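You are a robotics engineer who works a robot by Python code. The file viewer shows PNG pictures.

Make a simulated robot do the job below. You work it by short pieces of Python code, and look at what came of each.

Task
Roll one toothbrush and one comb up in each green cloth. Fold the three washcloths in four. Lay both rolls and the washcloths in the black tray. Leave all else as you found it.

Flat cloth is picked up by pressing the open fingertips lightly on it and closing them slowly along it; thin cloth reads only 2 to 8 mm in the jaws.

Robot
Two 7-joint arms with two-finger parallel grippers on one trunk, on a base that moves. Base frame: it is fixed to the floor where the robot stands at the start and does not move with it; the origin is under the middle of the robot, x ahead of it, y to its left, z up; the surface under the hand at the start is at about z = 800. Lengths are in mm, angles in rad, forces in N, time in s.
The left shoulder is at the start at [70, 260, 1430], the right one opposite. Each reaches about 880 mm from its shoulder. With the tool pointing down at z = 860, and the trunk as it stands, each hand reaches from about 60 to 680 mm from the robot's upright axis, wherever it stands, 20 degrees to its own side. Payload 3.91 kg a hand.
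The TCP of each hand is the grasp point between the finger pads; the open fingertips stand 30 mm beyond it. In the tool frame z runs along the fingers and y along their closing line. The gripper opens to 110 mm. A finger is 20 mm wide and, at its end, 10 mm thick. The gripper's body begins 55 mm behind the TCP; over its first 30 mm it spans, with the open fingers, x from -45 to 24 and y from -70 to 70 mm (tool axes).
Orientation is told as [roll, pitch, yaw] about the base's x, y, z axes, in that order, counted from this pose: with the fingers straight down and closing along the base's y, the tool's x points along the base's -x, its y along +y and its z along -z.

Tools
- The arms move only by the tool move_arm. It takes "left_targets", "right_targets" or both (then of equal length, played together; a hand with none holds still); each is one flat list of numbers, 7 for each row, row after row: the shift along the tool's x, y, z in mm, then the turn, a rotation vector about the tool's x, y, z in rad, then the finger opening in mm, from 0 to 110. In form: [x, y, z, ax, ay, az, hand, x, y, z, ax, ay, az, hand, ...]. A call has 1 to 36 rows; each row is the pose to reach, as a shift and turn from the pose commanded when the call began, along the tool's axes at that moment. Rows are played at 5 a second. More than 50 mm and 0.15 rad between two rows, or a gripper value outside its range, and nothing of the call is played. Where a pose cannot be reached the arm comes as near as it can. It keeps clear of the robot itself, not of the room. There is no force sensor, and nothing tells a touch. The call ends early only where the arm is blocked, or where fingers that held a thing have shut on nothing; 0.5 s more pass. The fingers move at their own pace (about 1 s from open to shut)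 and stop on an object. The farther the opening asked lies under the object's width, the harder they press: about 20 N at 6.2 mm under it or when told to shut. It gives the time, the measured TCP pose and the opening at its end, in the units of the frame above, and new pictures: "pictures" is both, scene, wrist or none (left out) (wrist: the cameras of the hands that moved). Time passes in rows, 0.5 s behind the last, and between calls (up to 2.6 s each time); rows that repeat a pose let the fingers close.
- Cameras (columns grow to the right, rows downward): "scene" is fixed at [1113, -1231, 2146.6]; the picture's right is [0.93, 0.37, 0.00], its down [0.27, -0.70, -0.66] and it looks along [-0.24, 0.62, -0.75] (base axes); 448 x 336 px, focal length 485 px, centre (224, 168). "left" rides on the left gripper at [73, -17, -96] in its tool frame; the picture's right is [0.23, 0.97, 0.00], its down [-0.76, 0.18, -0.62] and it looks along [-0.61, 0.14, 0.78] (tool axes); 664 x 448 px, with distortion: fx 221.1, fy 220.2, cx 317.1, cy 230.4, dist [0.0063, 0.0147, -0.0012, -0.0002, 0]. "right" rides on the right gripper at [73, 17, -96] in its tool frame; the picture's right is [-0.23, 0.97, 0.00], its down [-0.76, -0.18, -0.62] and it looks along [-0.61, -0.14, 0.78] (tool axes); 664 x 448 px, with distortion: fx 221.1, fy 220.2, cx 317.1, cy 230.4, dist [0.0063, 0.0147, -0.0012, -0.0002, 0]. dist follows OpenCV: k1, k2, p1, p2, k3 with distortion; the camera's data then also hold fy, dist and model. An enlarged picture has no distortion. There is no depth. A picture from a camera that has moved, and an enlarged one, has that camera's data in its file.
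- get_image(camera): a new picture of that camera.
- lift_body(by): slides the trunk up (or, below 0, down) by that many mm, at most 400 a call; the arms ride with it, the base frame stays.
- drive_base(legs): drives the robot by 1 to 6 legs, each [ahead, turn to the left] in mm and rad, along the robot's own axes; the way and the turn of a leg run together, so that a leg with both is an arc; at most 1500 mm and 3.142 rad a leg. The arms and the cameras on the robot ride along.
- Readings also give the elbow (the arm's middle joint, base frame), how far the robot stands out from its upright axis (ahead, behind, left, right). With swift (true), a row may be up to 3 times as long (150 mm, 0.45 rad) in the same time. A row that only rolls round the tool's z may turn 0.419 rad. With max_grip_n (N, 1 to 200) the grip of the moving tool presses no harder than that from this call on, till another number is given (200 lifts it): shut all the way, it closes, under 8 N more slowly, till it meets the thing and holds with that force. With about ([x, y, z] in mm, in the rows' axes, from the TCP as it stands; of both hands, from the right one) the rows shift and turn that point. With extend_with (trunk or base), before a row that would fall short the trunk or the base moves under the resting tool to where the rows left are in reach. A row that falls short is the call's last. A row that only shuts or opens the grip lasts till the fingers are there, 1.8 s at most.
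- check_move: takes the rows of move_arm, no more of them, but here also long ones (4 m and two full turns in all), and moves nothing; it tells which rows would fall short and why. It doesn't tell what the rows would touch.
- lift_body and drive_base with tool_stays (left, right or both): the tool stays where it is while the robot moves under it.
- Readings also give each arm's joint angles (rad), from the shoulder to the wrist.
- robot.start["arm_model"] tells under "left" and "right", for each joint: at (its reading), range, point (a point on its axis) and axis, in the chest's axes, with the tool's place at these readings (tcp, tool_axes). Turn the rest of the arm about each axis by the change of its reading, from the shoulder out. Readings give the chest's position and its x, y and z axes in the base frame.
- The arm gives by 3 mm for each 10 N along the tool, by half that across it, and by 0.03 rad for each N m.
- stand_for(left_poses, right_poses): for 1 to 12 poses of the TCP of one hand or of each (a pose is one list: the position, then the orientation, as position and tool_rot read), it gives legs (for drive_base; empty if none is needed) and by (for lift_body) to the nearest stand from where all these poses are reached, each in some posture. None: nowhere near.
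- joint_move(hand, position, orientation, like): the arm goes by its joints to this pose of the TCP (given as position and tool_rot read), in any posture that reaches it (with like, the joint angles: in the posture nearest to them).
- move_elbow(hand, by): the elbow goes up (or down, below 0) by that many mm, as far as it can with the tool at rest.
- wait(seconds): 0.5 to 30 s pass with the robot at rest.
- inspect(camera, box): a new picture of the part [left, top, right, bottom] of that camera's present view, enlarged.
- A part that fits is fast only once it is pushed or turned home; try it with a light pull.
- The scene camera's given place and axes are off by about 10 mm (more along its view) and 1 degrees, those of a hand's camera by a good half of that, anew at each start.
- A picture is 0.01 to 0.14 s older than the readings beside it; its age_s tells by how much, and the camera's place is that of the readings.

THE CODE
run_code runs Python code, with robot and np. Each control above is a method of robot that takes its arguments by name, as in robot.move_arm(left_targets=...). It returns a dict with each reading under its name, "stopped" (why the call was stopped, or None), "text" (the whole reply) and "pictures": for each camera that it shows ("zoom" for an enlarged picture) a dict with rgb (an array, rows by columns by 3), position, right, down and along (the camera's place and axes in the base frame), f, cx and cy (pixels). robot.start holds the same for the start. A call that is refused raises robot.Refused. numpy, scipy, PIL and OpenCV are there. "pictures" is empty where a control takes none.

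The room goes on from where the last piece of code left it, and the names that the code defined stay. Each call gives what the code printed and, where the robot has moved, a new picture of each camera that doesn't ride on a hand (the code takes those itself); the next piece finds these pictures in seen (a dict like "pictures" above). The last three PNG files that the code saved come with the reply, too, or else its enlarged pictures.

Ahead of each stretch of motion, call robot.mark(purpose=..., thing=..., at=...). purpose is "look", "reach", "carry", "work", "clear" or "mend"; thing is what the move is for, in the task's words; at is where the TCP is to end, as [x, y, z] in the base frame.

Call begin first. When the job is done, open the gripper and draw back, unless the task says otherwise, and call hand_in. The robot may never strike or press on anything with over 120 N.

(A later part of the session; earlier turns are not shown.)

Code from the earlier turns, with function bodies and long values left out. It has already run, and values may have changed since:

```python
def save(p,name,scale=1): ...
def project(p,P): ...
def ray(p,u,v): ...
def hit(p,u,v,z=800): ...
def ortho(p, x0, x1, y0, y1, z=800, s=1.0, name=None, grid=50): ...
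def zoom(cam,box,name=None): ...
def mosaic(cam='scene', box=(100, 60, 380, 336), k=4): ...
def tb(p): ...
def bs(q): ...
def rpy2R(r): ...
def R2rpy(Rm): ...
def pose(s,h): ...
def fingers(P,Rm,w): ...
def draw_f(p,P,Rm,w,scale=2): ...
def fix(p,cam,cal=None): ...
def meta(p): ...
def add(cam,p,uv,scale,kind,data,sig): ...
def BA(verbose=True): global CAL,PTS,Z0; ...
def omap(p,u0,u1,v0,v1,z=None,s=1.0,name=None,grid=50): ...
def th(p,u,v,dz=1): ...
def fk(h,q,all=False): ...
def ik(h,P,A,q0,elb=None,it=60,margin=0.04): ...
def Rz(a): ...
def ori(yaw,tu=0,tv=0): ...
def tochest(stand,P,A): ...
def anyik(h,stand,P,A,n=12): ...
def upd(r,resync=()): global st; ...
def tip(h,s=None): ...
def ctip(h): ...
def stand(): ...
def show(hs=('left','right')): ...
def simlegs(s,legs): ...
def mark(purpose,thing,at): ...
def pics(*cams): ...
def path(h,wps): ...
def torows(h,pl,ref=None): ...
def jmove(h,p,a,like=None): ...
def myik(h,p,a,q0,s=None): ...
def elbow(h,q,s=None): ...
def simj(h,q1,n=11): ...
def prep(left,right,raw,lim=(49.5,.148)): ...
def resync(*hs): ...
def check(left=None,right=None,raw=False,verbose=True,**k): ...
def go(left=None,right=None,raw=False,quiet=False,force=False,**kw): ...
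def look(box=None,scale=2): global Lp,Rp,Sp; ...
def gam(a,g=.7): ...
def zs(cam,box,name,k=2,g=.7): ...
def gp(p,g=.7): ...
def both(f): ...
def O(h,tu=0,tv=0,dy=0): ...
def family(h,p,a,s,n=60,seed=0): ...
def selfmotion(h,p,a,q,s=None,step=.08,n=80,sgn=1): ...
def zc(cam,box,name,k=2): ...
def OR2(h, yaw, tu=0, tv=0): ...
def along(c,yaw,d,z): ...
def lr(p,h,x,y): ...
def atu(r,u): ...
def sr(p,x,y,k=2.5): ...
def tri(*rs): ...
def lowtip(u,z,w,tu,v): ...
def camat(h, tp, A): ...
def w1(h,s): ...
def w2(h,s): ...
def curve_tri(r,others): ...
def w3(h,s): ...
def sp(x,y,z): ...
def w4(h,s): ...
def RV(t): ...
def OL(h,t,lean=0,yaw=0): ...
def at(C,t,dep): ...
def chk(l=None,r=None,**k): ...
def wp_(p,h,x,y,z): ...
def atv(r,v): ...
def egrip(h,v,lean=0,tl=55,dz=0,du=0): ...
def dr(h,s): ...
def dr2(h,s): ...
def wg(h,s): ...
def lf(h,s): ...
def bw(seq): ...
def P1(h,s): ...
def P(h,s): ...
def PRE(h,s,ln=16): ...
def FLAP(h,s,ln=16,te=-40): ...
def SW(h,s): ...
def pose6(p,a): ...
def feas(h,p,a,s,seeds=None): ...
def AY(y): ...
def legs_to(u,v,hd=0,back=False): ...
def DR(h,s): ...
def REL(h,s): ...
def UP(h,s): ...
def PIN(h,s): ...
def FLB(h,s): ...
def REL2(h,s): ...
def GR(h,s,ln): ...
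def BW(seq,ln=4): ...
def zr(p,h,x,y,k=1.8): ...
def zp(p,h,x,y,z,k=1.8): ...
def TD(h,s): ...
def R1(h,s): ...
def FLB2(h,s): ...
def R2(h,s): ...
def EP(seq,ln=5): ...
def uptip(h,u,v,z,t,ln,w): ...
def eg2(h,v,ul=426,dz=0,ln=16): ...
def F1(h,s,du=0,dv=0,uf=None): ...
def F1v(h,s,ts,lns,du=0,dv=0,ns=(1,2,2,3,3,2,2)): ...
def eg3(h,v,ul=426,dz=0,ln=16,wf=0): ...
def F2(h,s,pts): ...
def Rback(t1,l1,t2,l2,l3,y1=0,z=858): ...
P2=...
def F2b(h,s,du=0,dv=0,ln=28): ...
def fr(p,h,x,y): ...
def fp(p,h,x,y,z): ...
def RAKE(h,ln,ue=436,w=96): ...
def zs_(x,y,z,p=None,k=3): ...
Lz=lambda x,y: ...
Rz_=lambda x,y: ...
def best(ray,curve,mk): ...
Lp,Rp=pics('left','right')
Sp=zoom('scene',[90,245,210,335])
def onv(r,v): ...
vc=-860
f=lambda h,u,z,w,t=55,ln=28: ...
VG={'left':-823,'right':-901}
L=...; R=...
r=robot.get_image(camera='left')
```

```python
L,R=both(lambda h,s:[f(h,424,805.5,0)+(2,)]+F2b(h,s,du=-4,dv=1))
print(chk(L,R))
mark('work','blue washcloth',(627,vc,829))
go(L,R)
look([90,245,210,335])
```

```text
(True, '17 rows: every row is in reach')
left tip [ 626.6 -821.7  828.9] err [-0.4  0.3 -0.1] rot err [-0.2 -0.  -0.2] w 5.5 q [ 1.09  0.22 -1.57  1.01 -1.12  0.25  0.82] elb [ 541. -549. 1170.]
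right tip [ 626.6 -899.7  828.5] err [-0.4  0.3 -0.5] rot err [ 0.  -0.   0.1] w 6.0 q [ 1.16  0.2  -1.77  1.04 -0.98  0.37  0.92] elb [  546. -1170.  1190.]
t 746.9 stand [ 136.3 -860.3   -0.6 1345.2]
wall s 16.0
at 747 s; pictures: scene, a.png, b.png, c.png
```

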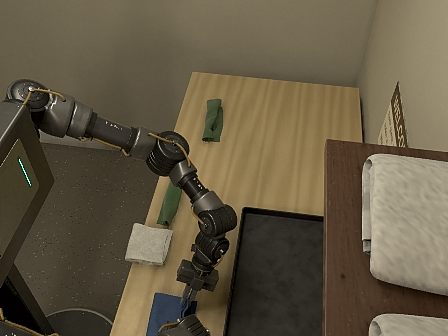

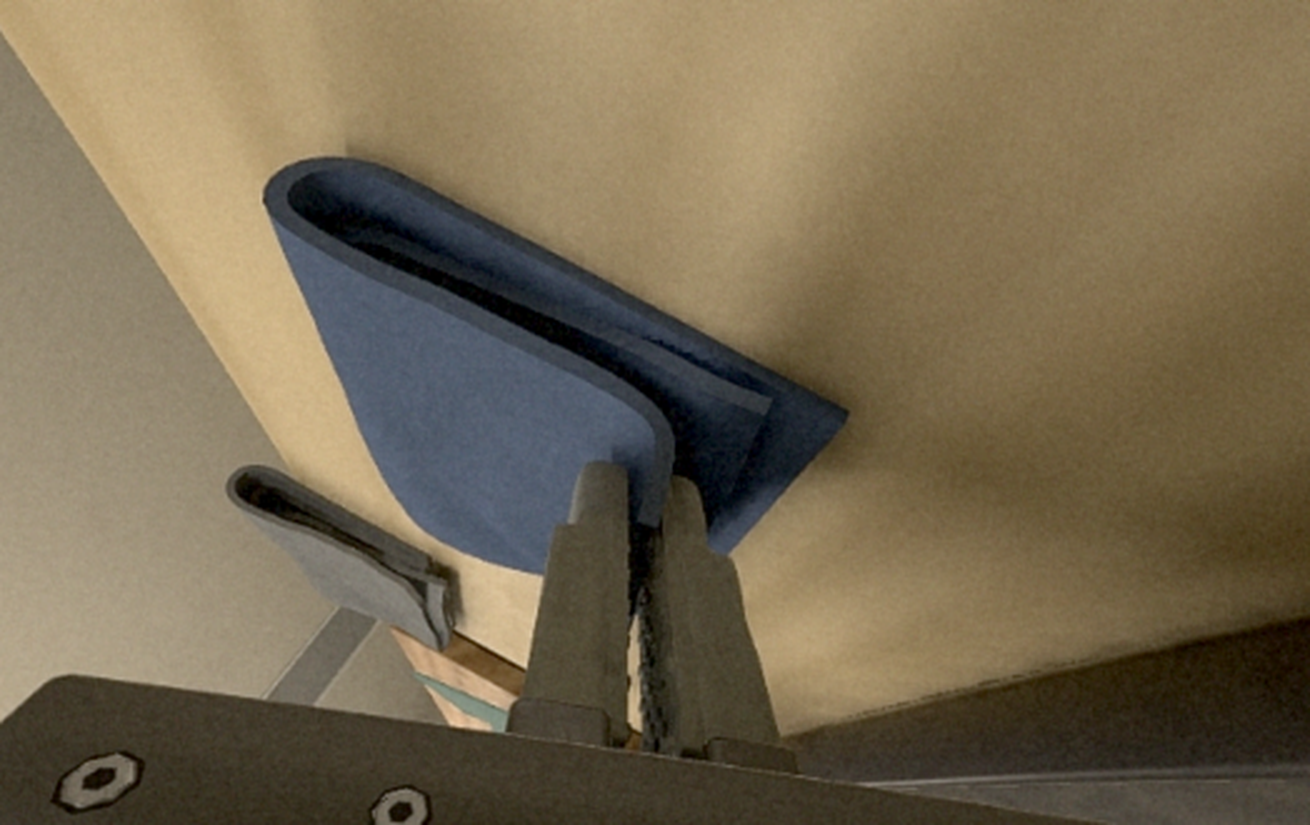

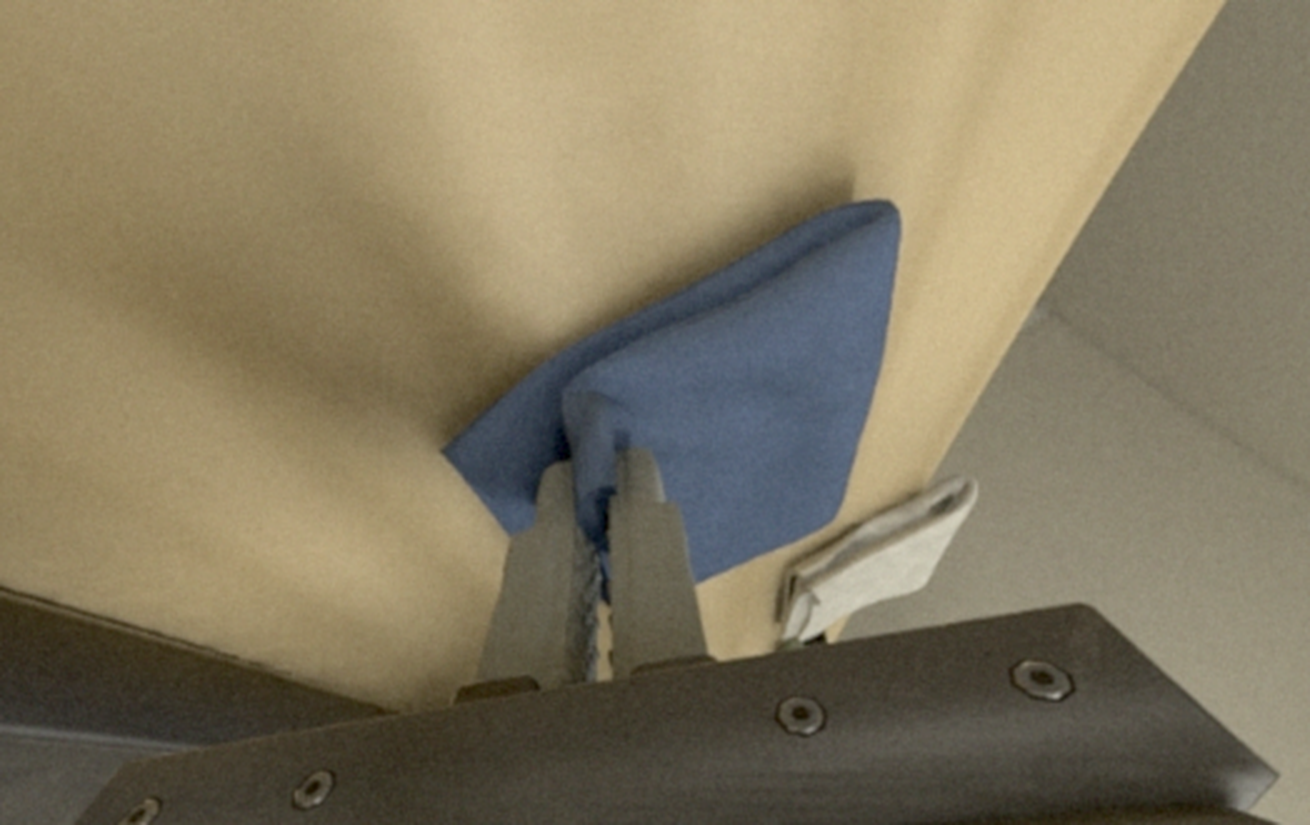

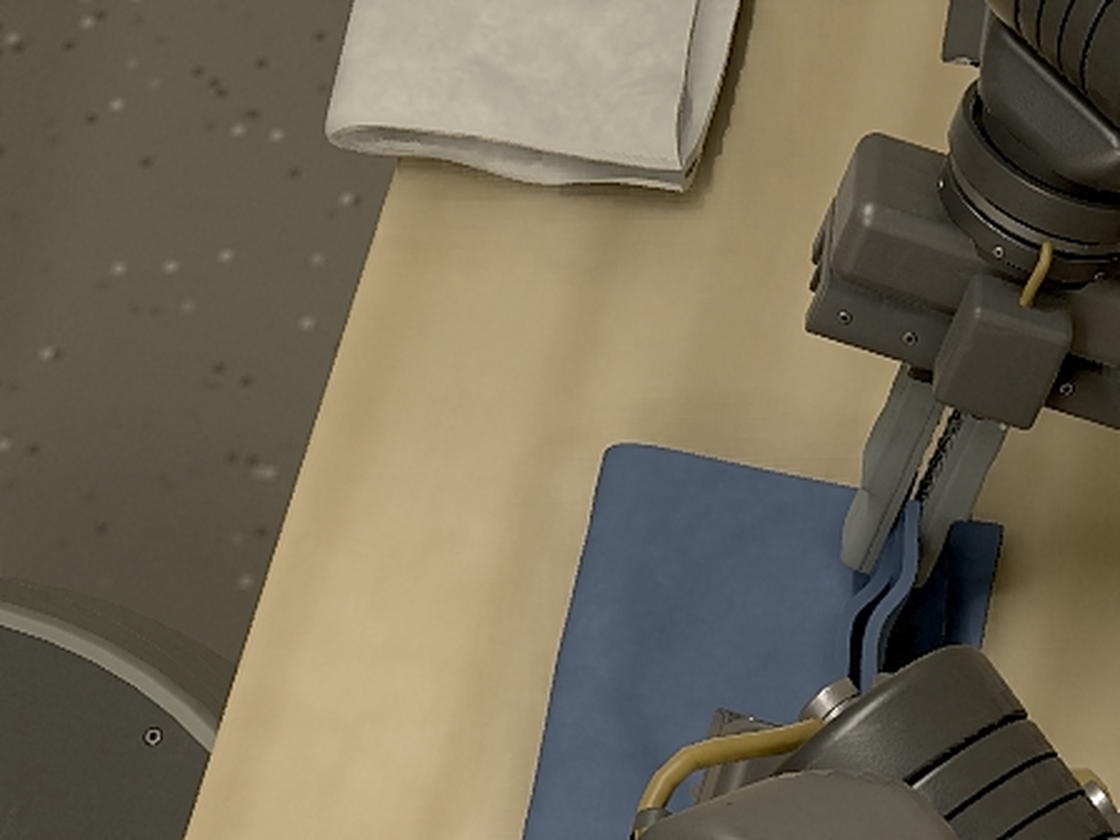

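```python
print('spine',sp(605,455,815),sp(522,835,815),tri(lr(Lp,'left',264,200),sr(Sp,605,455)),wp_(Rp,'right',900,215,814),'far',wp_(Rp,'right',442,452,805),wp_(Lp,'left',848,415,803.5))
```

```text
spine [ 530.7 -793.6  815. ] [ 535.5 -919.6  815. ] (array([ 531.1, -796.2,  822.3]), [1.4, 1.4]) [ 533.4 -918.2  814. ] far [ 657.2 -913.2  805. ] [ 657.3 -789.9  803.5]
at 747 s; pictures: none, as the robot has not moved
```

```python
mark('clear','blue washcloth',(640,vc,880))
L,R=both(lambda h,s:[((630,VG[h]+1,831),OL(h,-20,28),26,3),((646,VG[h]+1+2*s,856),OL(h,-16,28),32,2),((636,VG[h]+8*s,884),OL(h,-6,28),40,2)])
go(L,R)
look([90,245,210,335])
```

```text
left tip [ 636.2 -814.4  884.1] err [0.2 0.6 0.1] rot err [-0.1 -0.1 -0.2] w 40.0 q [ 1.12  0.4  -1.5   1.47 -1.04 -0.04  0.97] elb [ 535. -484. 1192.]
right tip [ 635.6 -909.2  883.4] err [-0.4 -0.2 -0.6] rot err [-0.2  0.   0. ] w 39.8 q [ 1.22  0.38 -1.68  1.47 -0.92  0.03  1.03] elb [  541. -1236.  1217.]
t 749.0 stand [ 137.  -860.6   -0.6 1346.1]
wall s 5.6
at 749 s; pictures: scene, a.png, b.png, c.png
```

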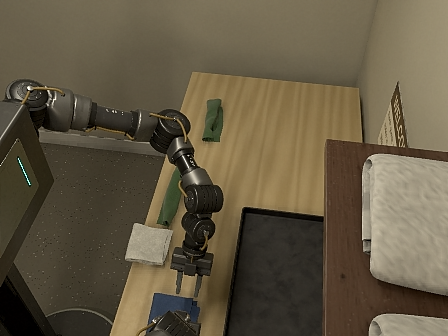

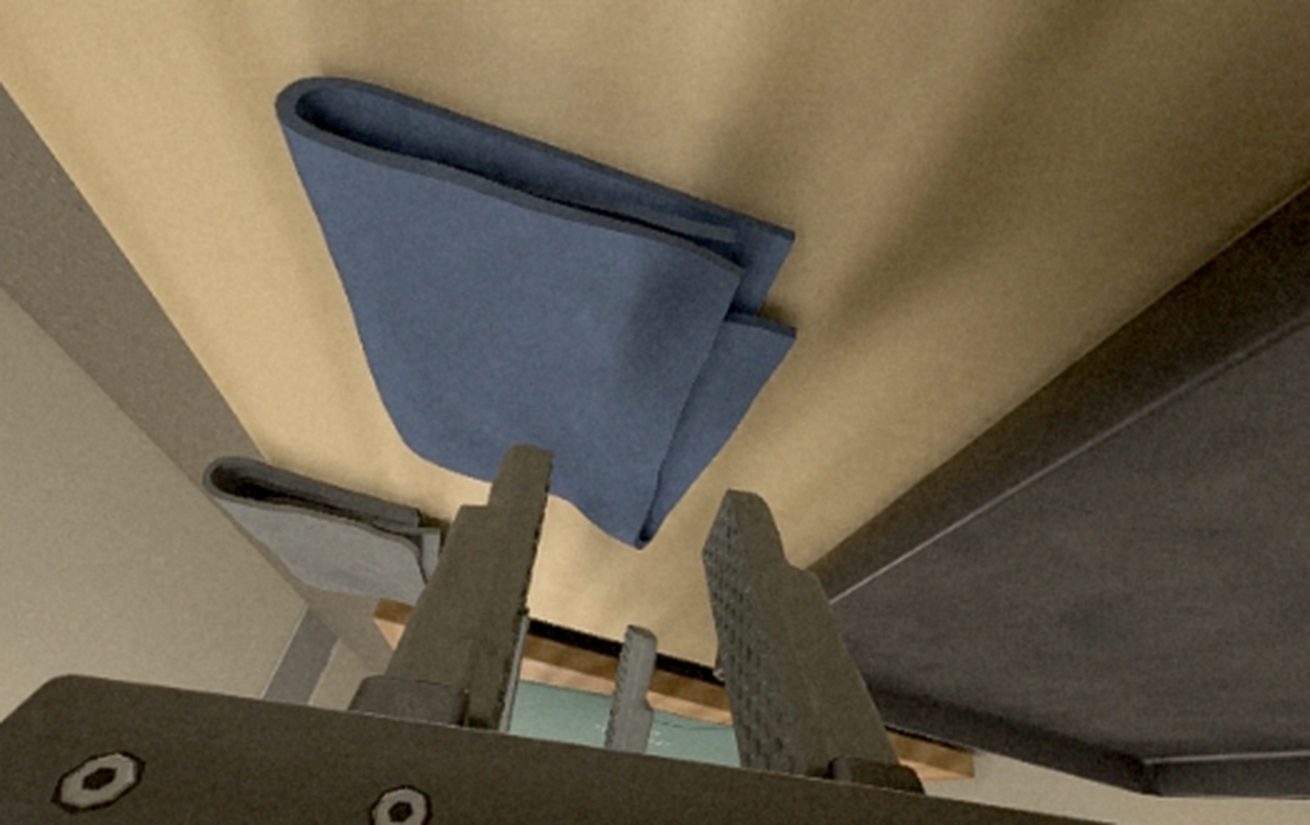

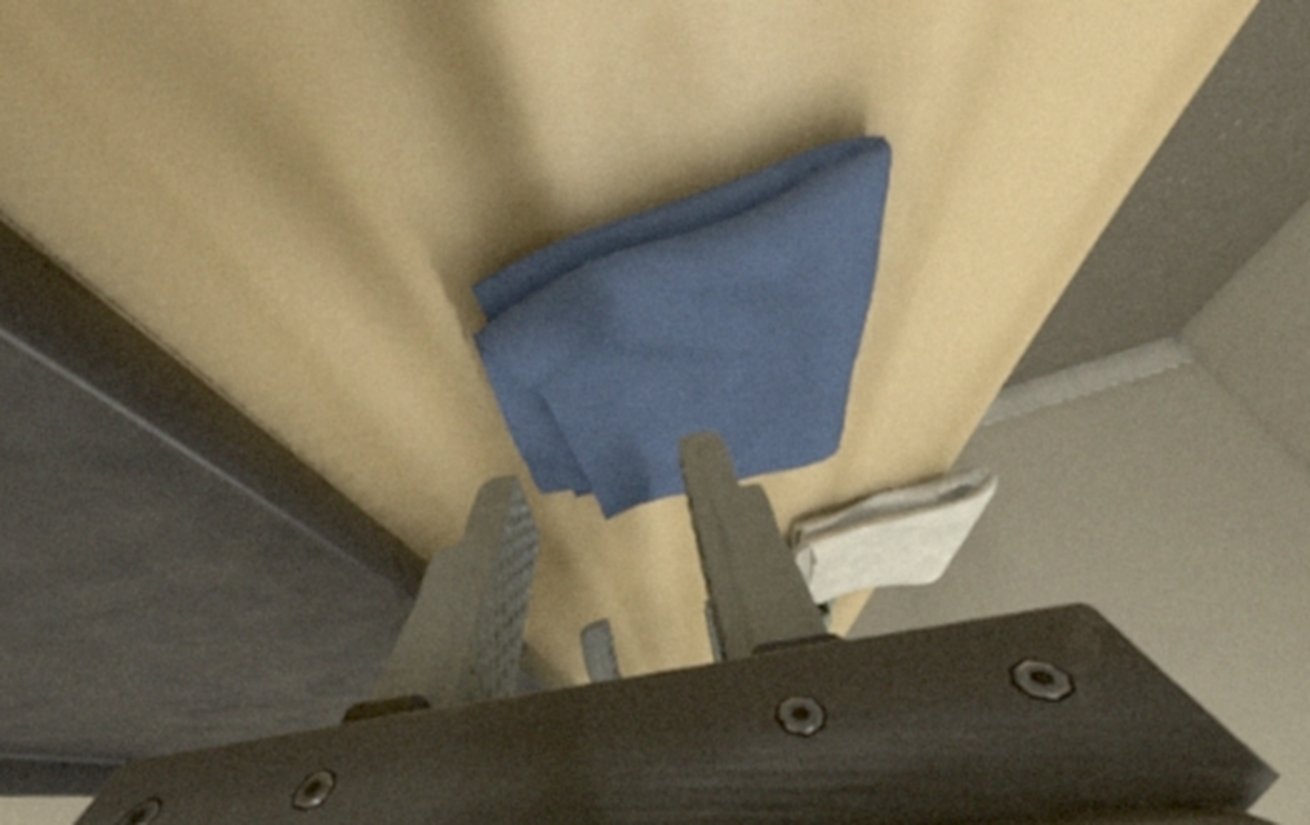

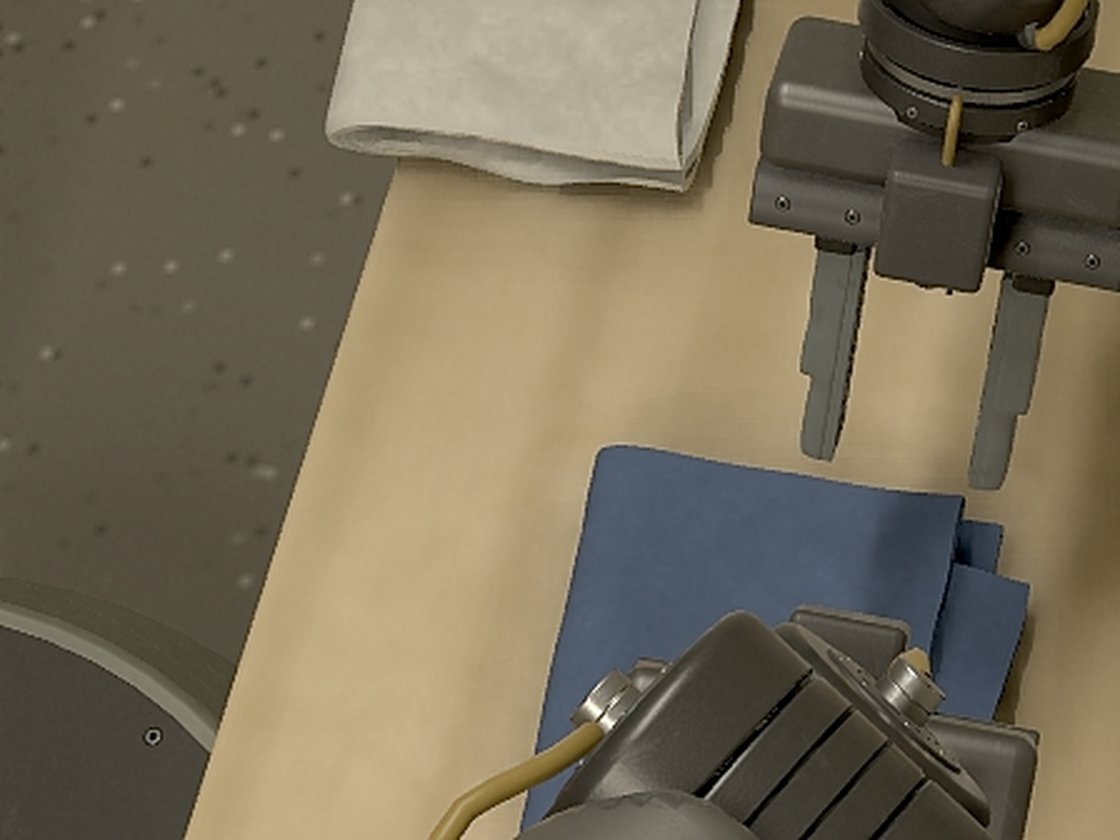

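```python
c1=tri(lr(Lp,'left',794,238),sr(Sp,1002,525)); c3=tri(lr(Lp,'left',795,338),sr(Sp,1030,585)); c4=tri(lr(Lp,'left',741,270),sr(Sp,964,497)); print(c1,c3,c4, wp_(Lp,'left',735,243,807.5))
print('spine',sp(597,457,817),sp(525,835,817),'R side',wp_(Rp,'right',886,142,814),wp_(Rp,'right',472,288,806),wp_(Rp,'right',474,335,815))
zl=zs('left',[290,60,420,200],'a.png',k=2)
zw=zs('scene',[115,215,185,275],'b.png',k=2.5)
zg=zs('left',[130,170,270,260],'c.png',k=2)
```

```text
(array([ 659.3, -791.9,  800.9]), [0.2, 0.2]) (array([ 672.4, -814.6,  808.6]), [0.4, 0.4]) (array([ 647.2, -792.9,  818.6]), [0.7, 0.7]) [ 643.9 -794.2  807.5]
spine [ 528.7 -795.6  817. ] [ 536.8 -920.3  817. ] R side [ 538.1 -923.   814. ] [ 658.4 -918.4  806. ] [ 662.7 -910.   815. ]
at 749 s; pictures: a.png, b.png, c.png
```

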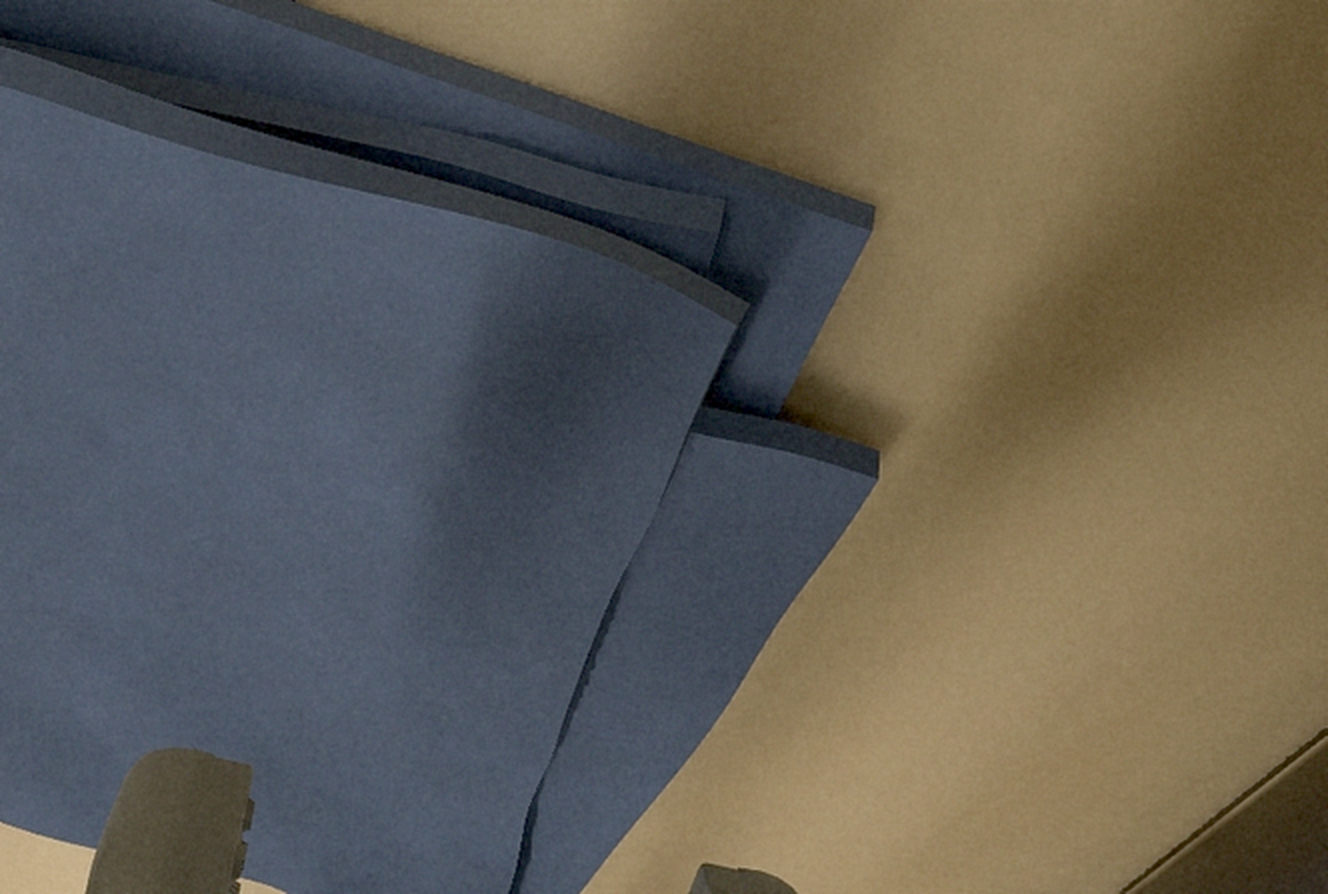

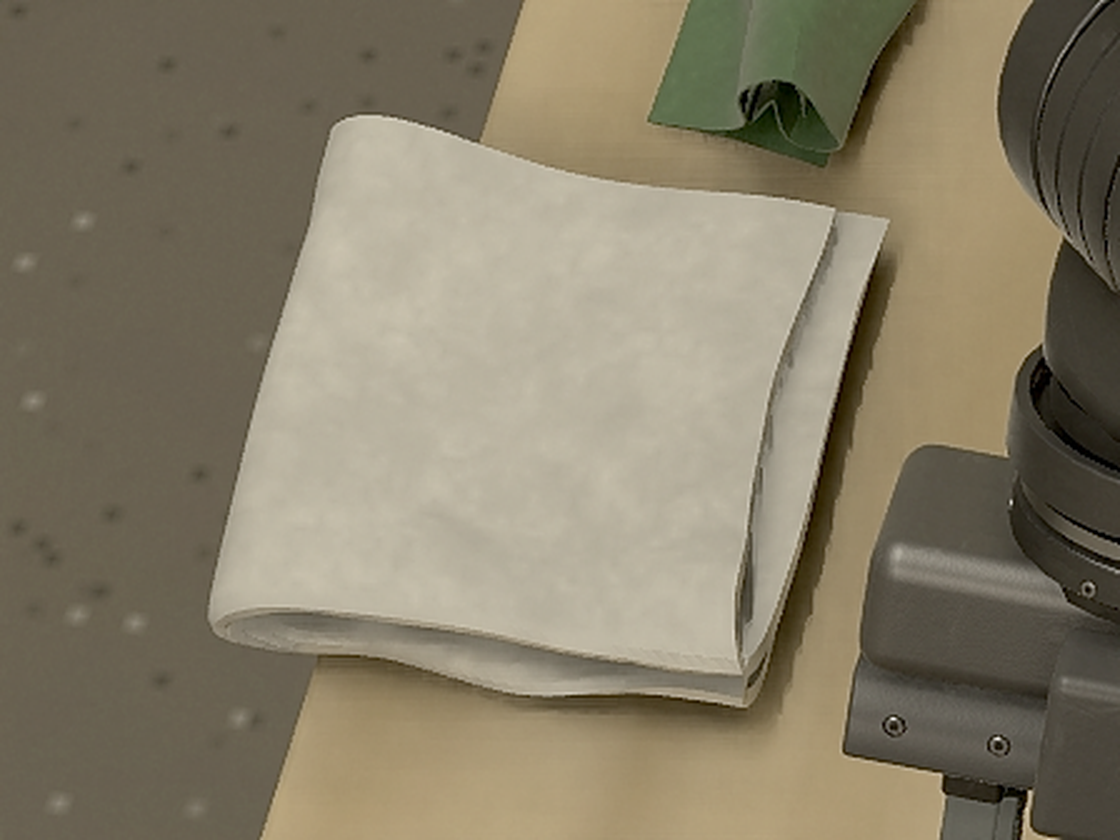

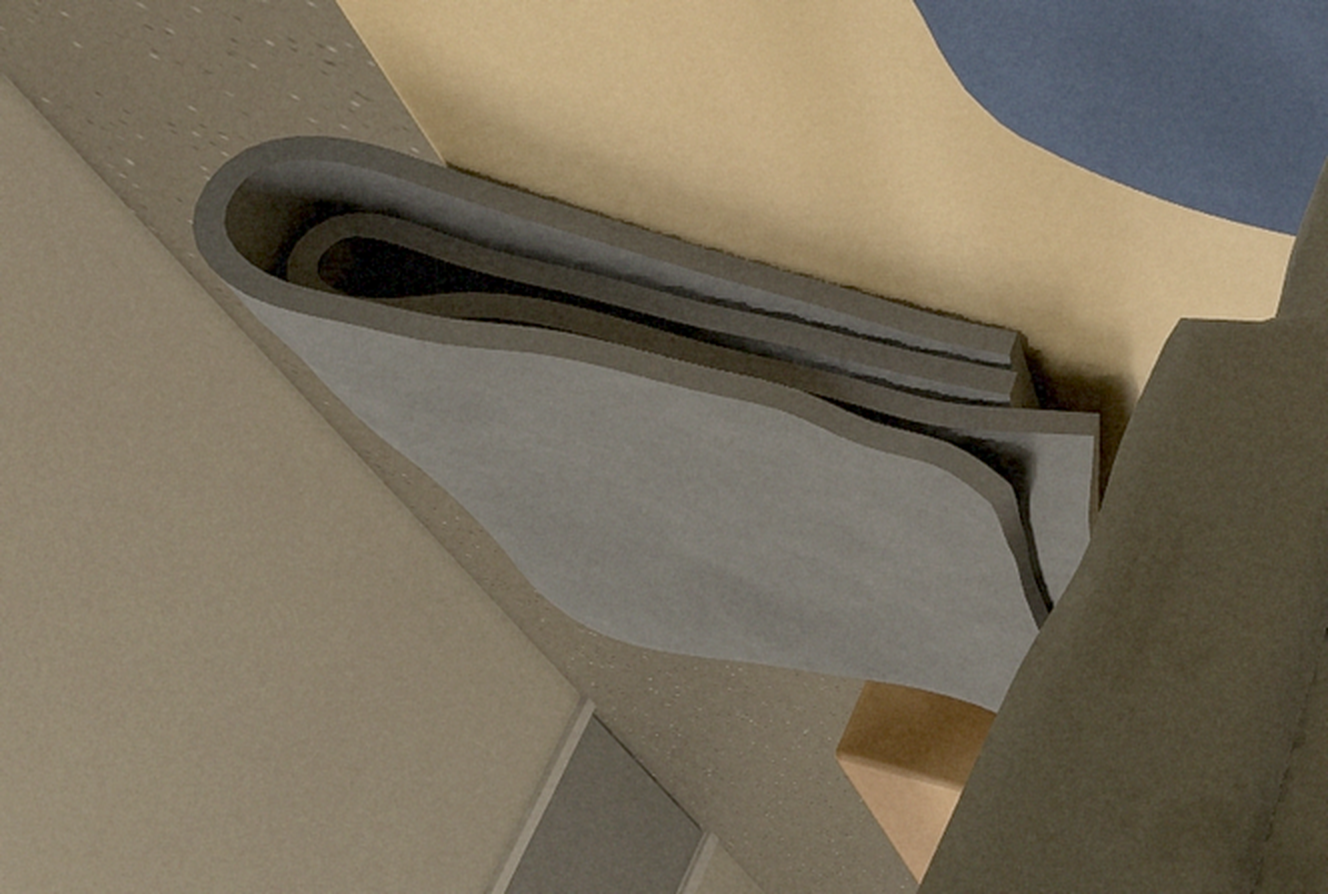

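```python
mark('mend','blue washcloth',(624,-799,809))
vv=-799
L=[((637,vv-3,838),OL('left',2,10),34,4),((637,vv,809.7),OL('left',3,4),34,3),((631,vv,809.4),OL('left',3,4),22,2),((624.5,vv,809),OL('left',3,4),8,2),((624,vv,809),OL('left',3,4),0,3),((624,vv,809),OL('left',3,4),0,1),((620,vv,845),OL('left',5,12),0,3)]
R=[((636,-935,895),OL('right',-4,32),44,4),((636,-960,905),OL('right',-2,38),46,3),((636,-975,910),OL('right',0,42),48,2),((636,-985,915),OL('right',0,45),50,2),((636,-995,920),OL('right',0,48),50,3),((636,-1000,922),OL('right',0,50),50,1),((636,-1005,925),OL('right',0,52),50,3)]
print(chk(L,R))
go(L,R,max_grip_n=14)
look([90,245,210,335])
```

```text
(True, '18 rows: every row is in reach')
left tip [ 619.3 -798.6  845.9] err [-0.7  0.4  0.9] rot err [ 0.  0. -0.] w 3.9 q [ 1.13  0.32 -1.65  1.58 -1.1  -0.42  1.13] elb [ 542. -514. 1188.]
right tip [  634.8 -1005.3   925.1] err [-1.2 -0.3  0.1] rot err [-0.1 -0.1  0.1] w 48.9 q [ 1.08  0.78 -1.59  1.6  -0.61  0.34  0.74] elb [  456. -1369.  1210.]
t 753.5 stand [ 135.8 -860.6   -0.6 1346.2]
wall s 17.3
at 753 s; pictures: scene, a.png, b.png, c.png
```

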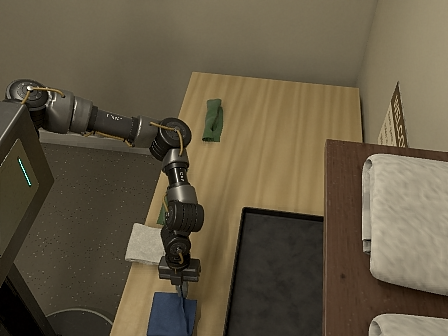

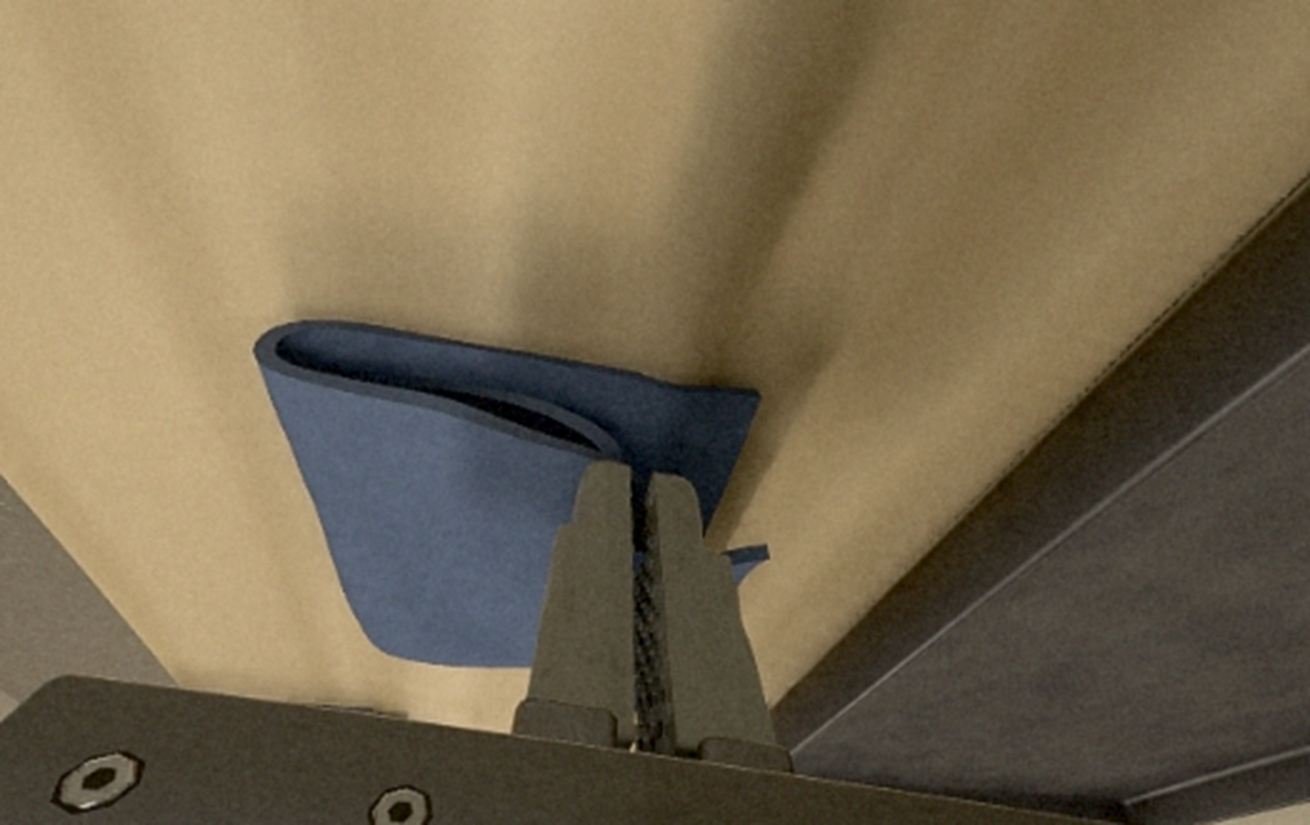

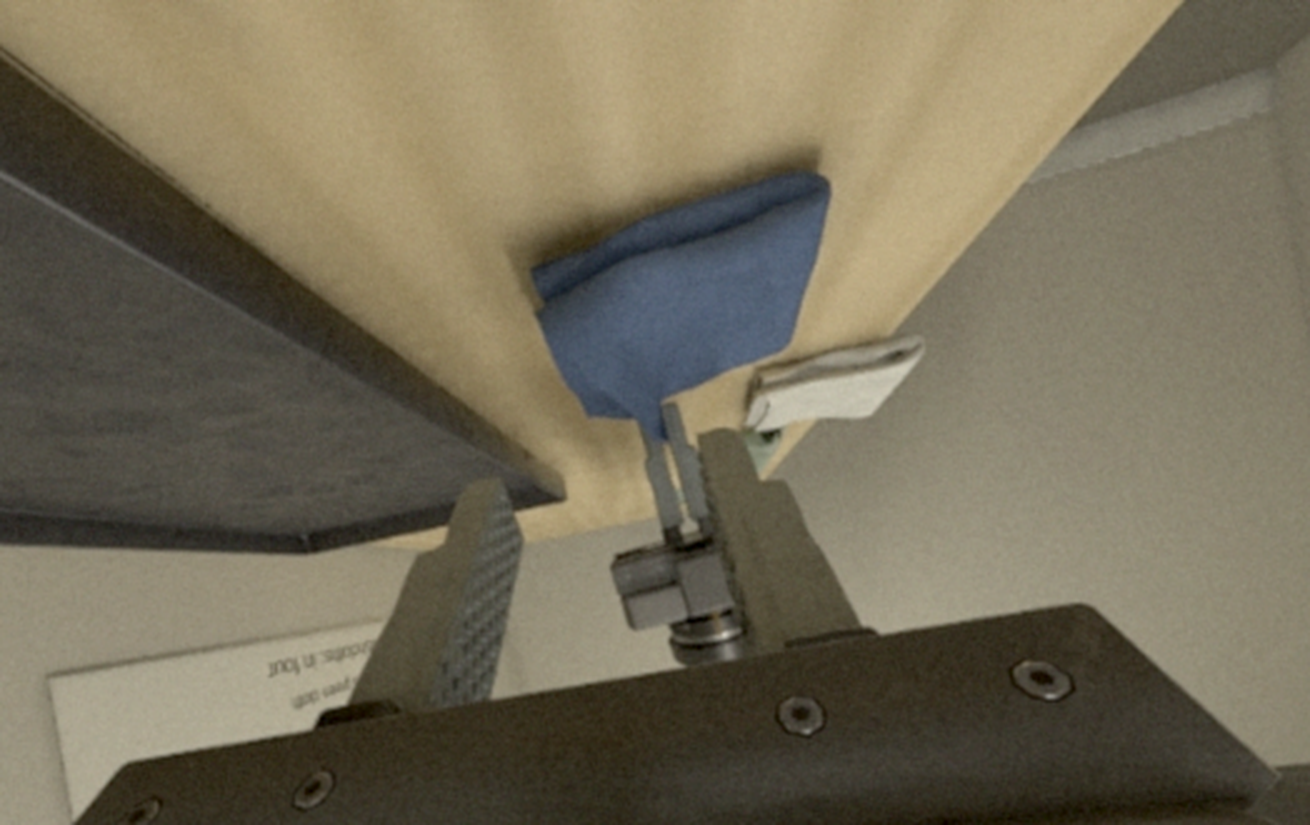

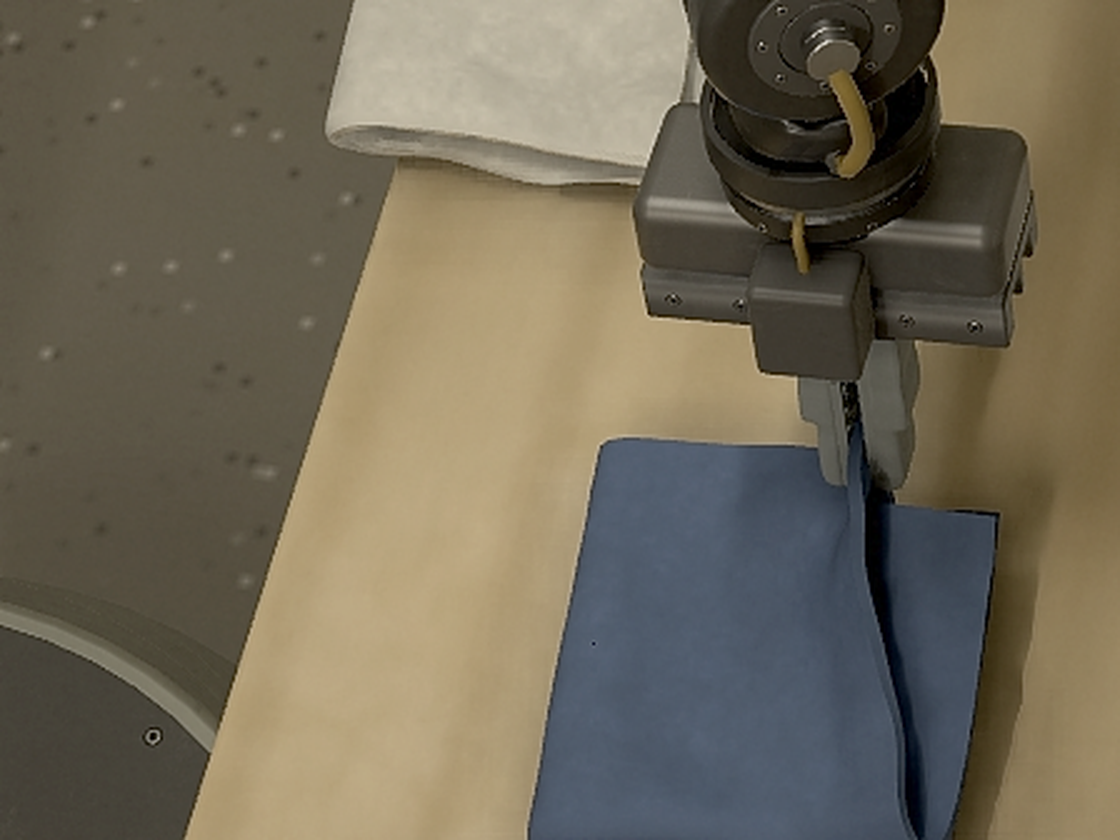

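```python
print('L3',tri(lr(Lp,'left',768,558),sr(Sp,997,517)),'L1',wp_(Lp,'left',760,398,803.5),'spine',tri(lr(Lp,'left',254,350),sr(Sp,602,447)))
zl=zs('left',[220,130,400,250],'a.png',k=2)
zr_=zs('right',[270,60,410,190],'b.png',k=2)
```

```text
L3 (array([ 661.9, -810.9,  844. ]), [0.9, 0.9]) L1 [ 656.4 -787.7  803.5] spine (array([ 528.8, -791.9,  817.5]), [0.8, 0.8])
at 753 s; pictures: a.png, b.png
```

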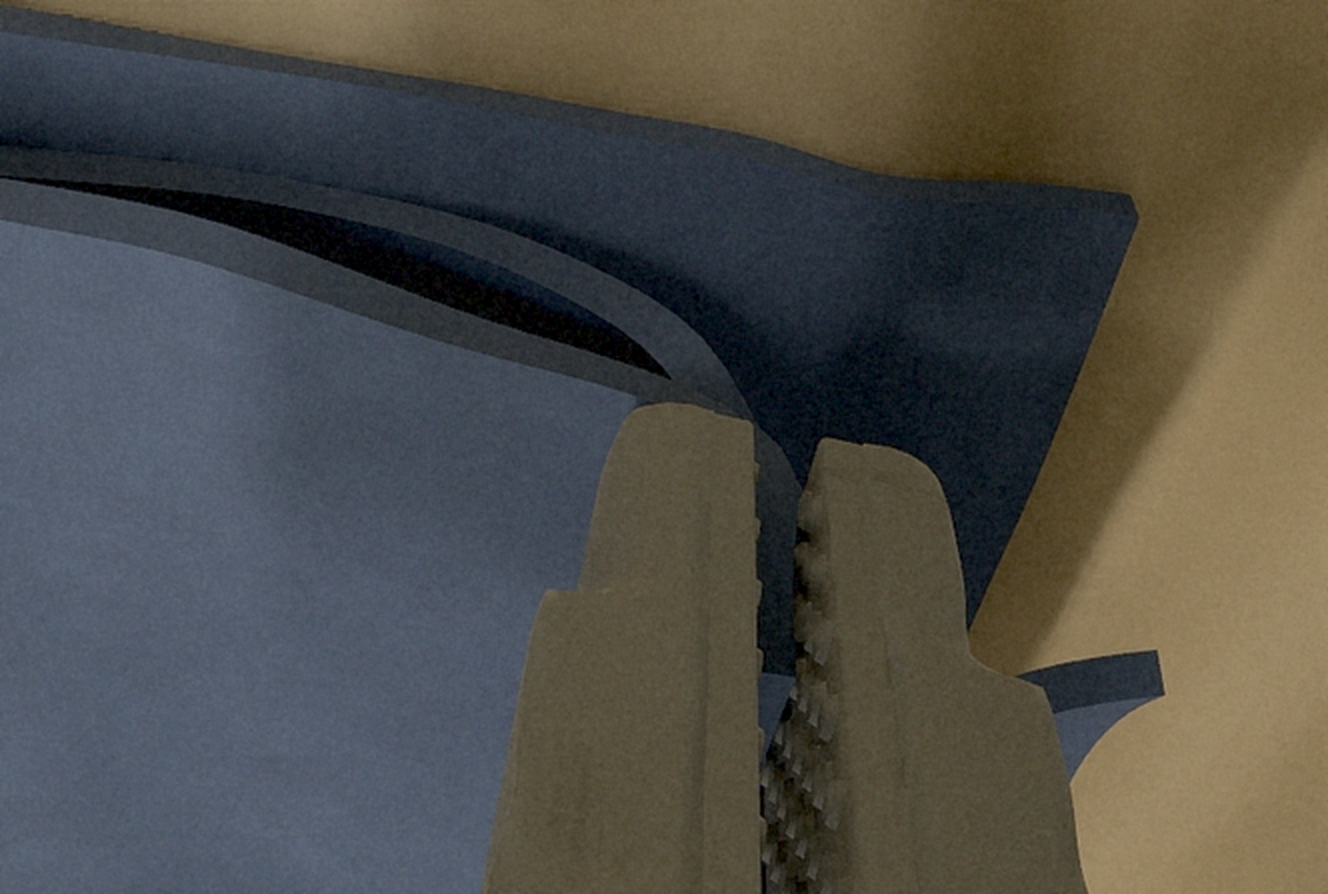

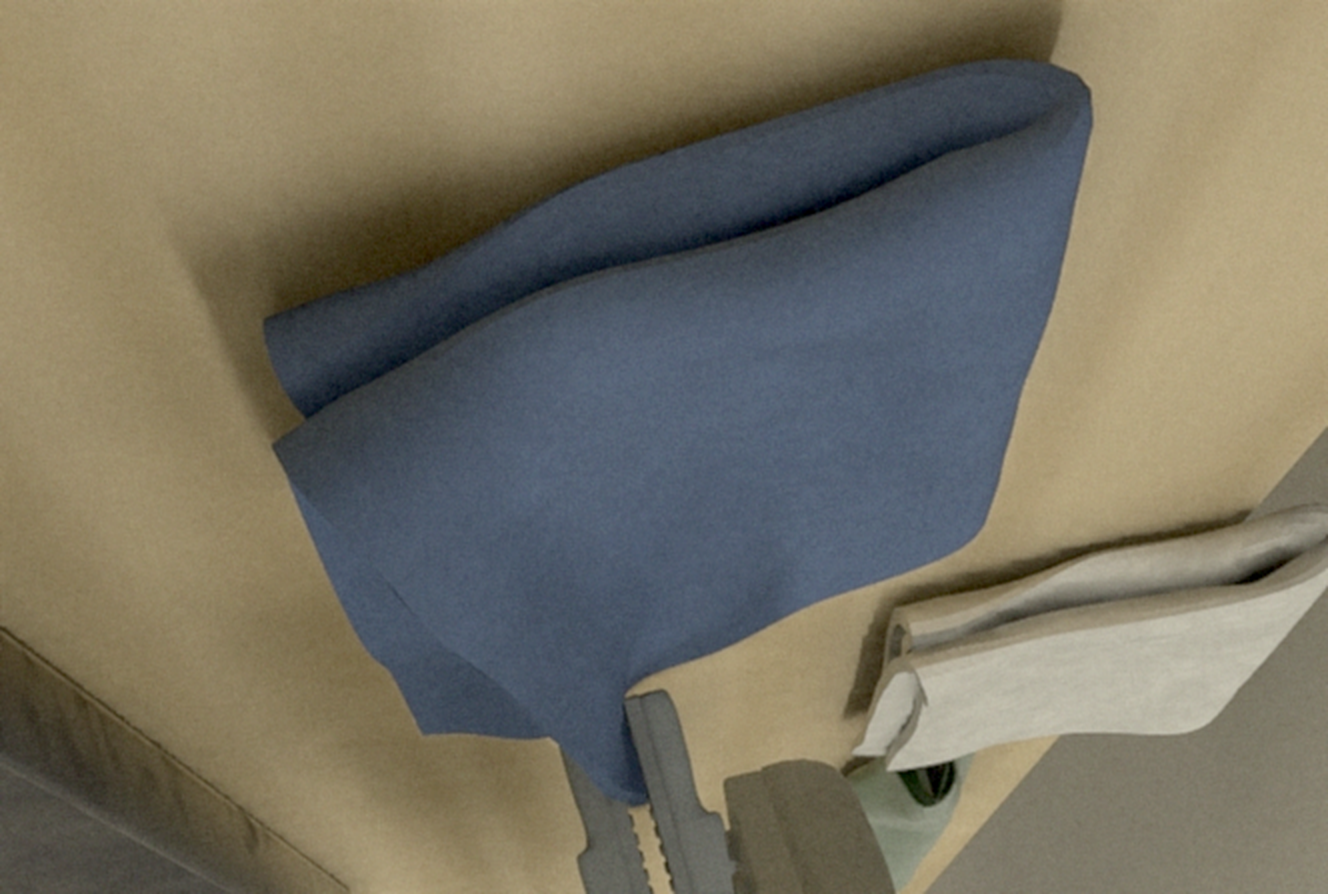

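```python
L=[((592,vv,884),OL('left',12,16),0,3),((622,vv,862),OL('left',-4,16),0,3),((642,vv,828),OL('left',-18,16),0,3)]
print(chk(L,None))
go(L,None)
look([90,245,210,335])
```

```text
(True, '9 rows: every row is in reach')
left tip [ 642.  -799.5  828.3] err [ 0.  -0.5  0.3] rot err [ 0.  -0.2 -0. ] w 3.9 q [ 1.17  0.13 -1.67  0.92 -1.22  0.19  0.81] elb [ 556. -585. 1194.]
t 755.6 stand [ 136.5 -861.6   -0.6 1346.2]
wall s 10.1
at 756 s; pictures: scene, a.png, b.png, c.png
```

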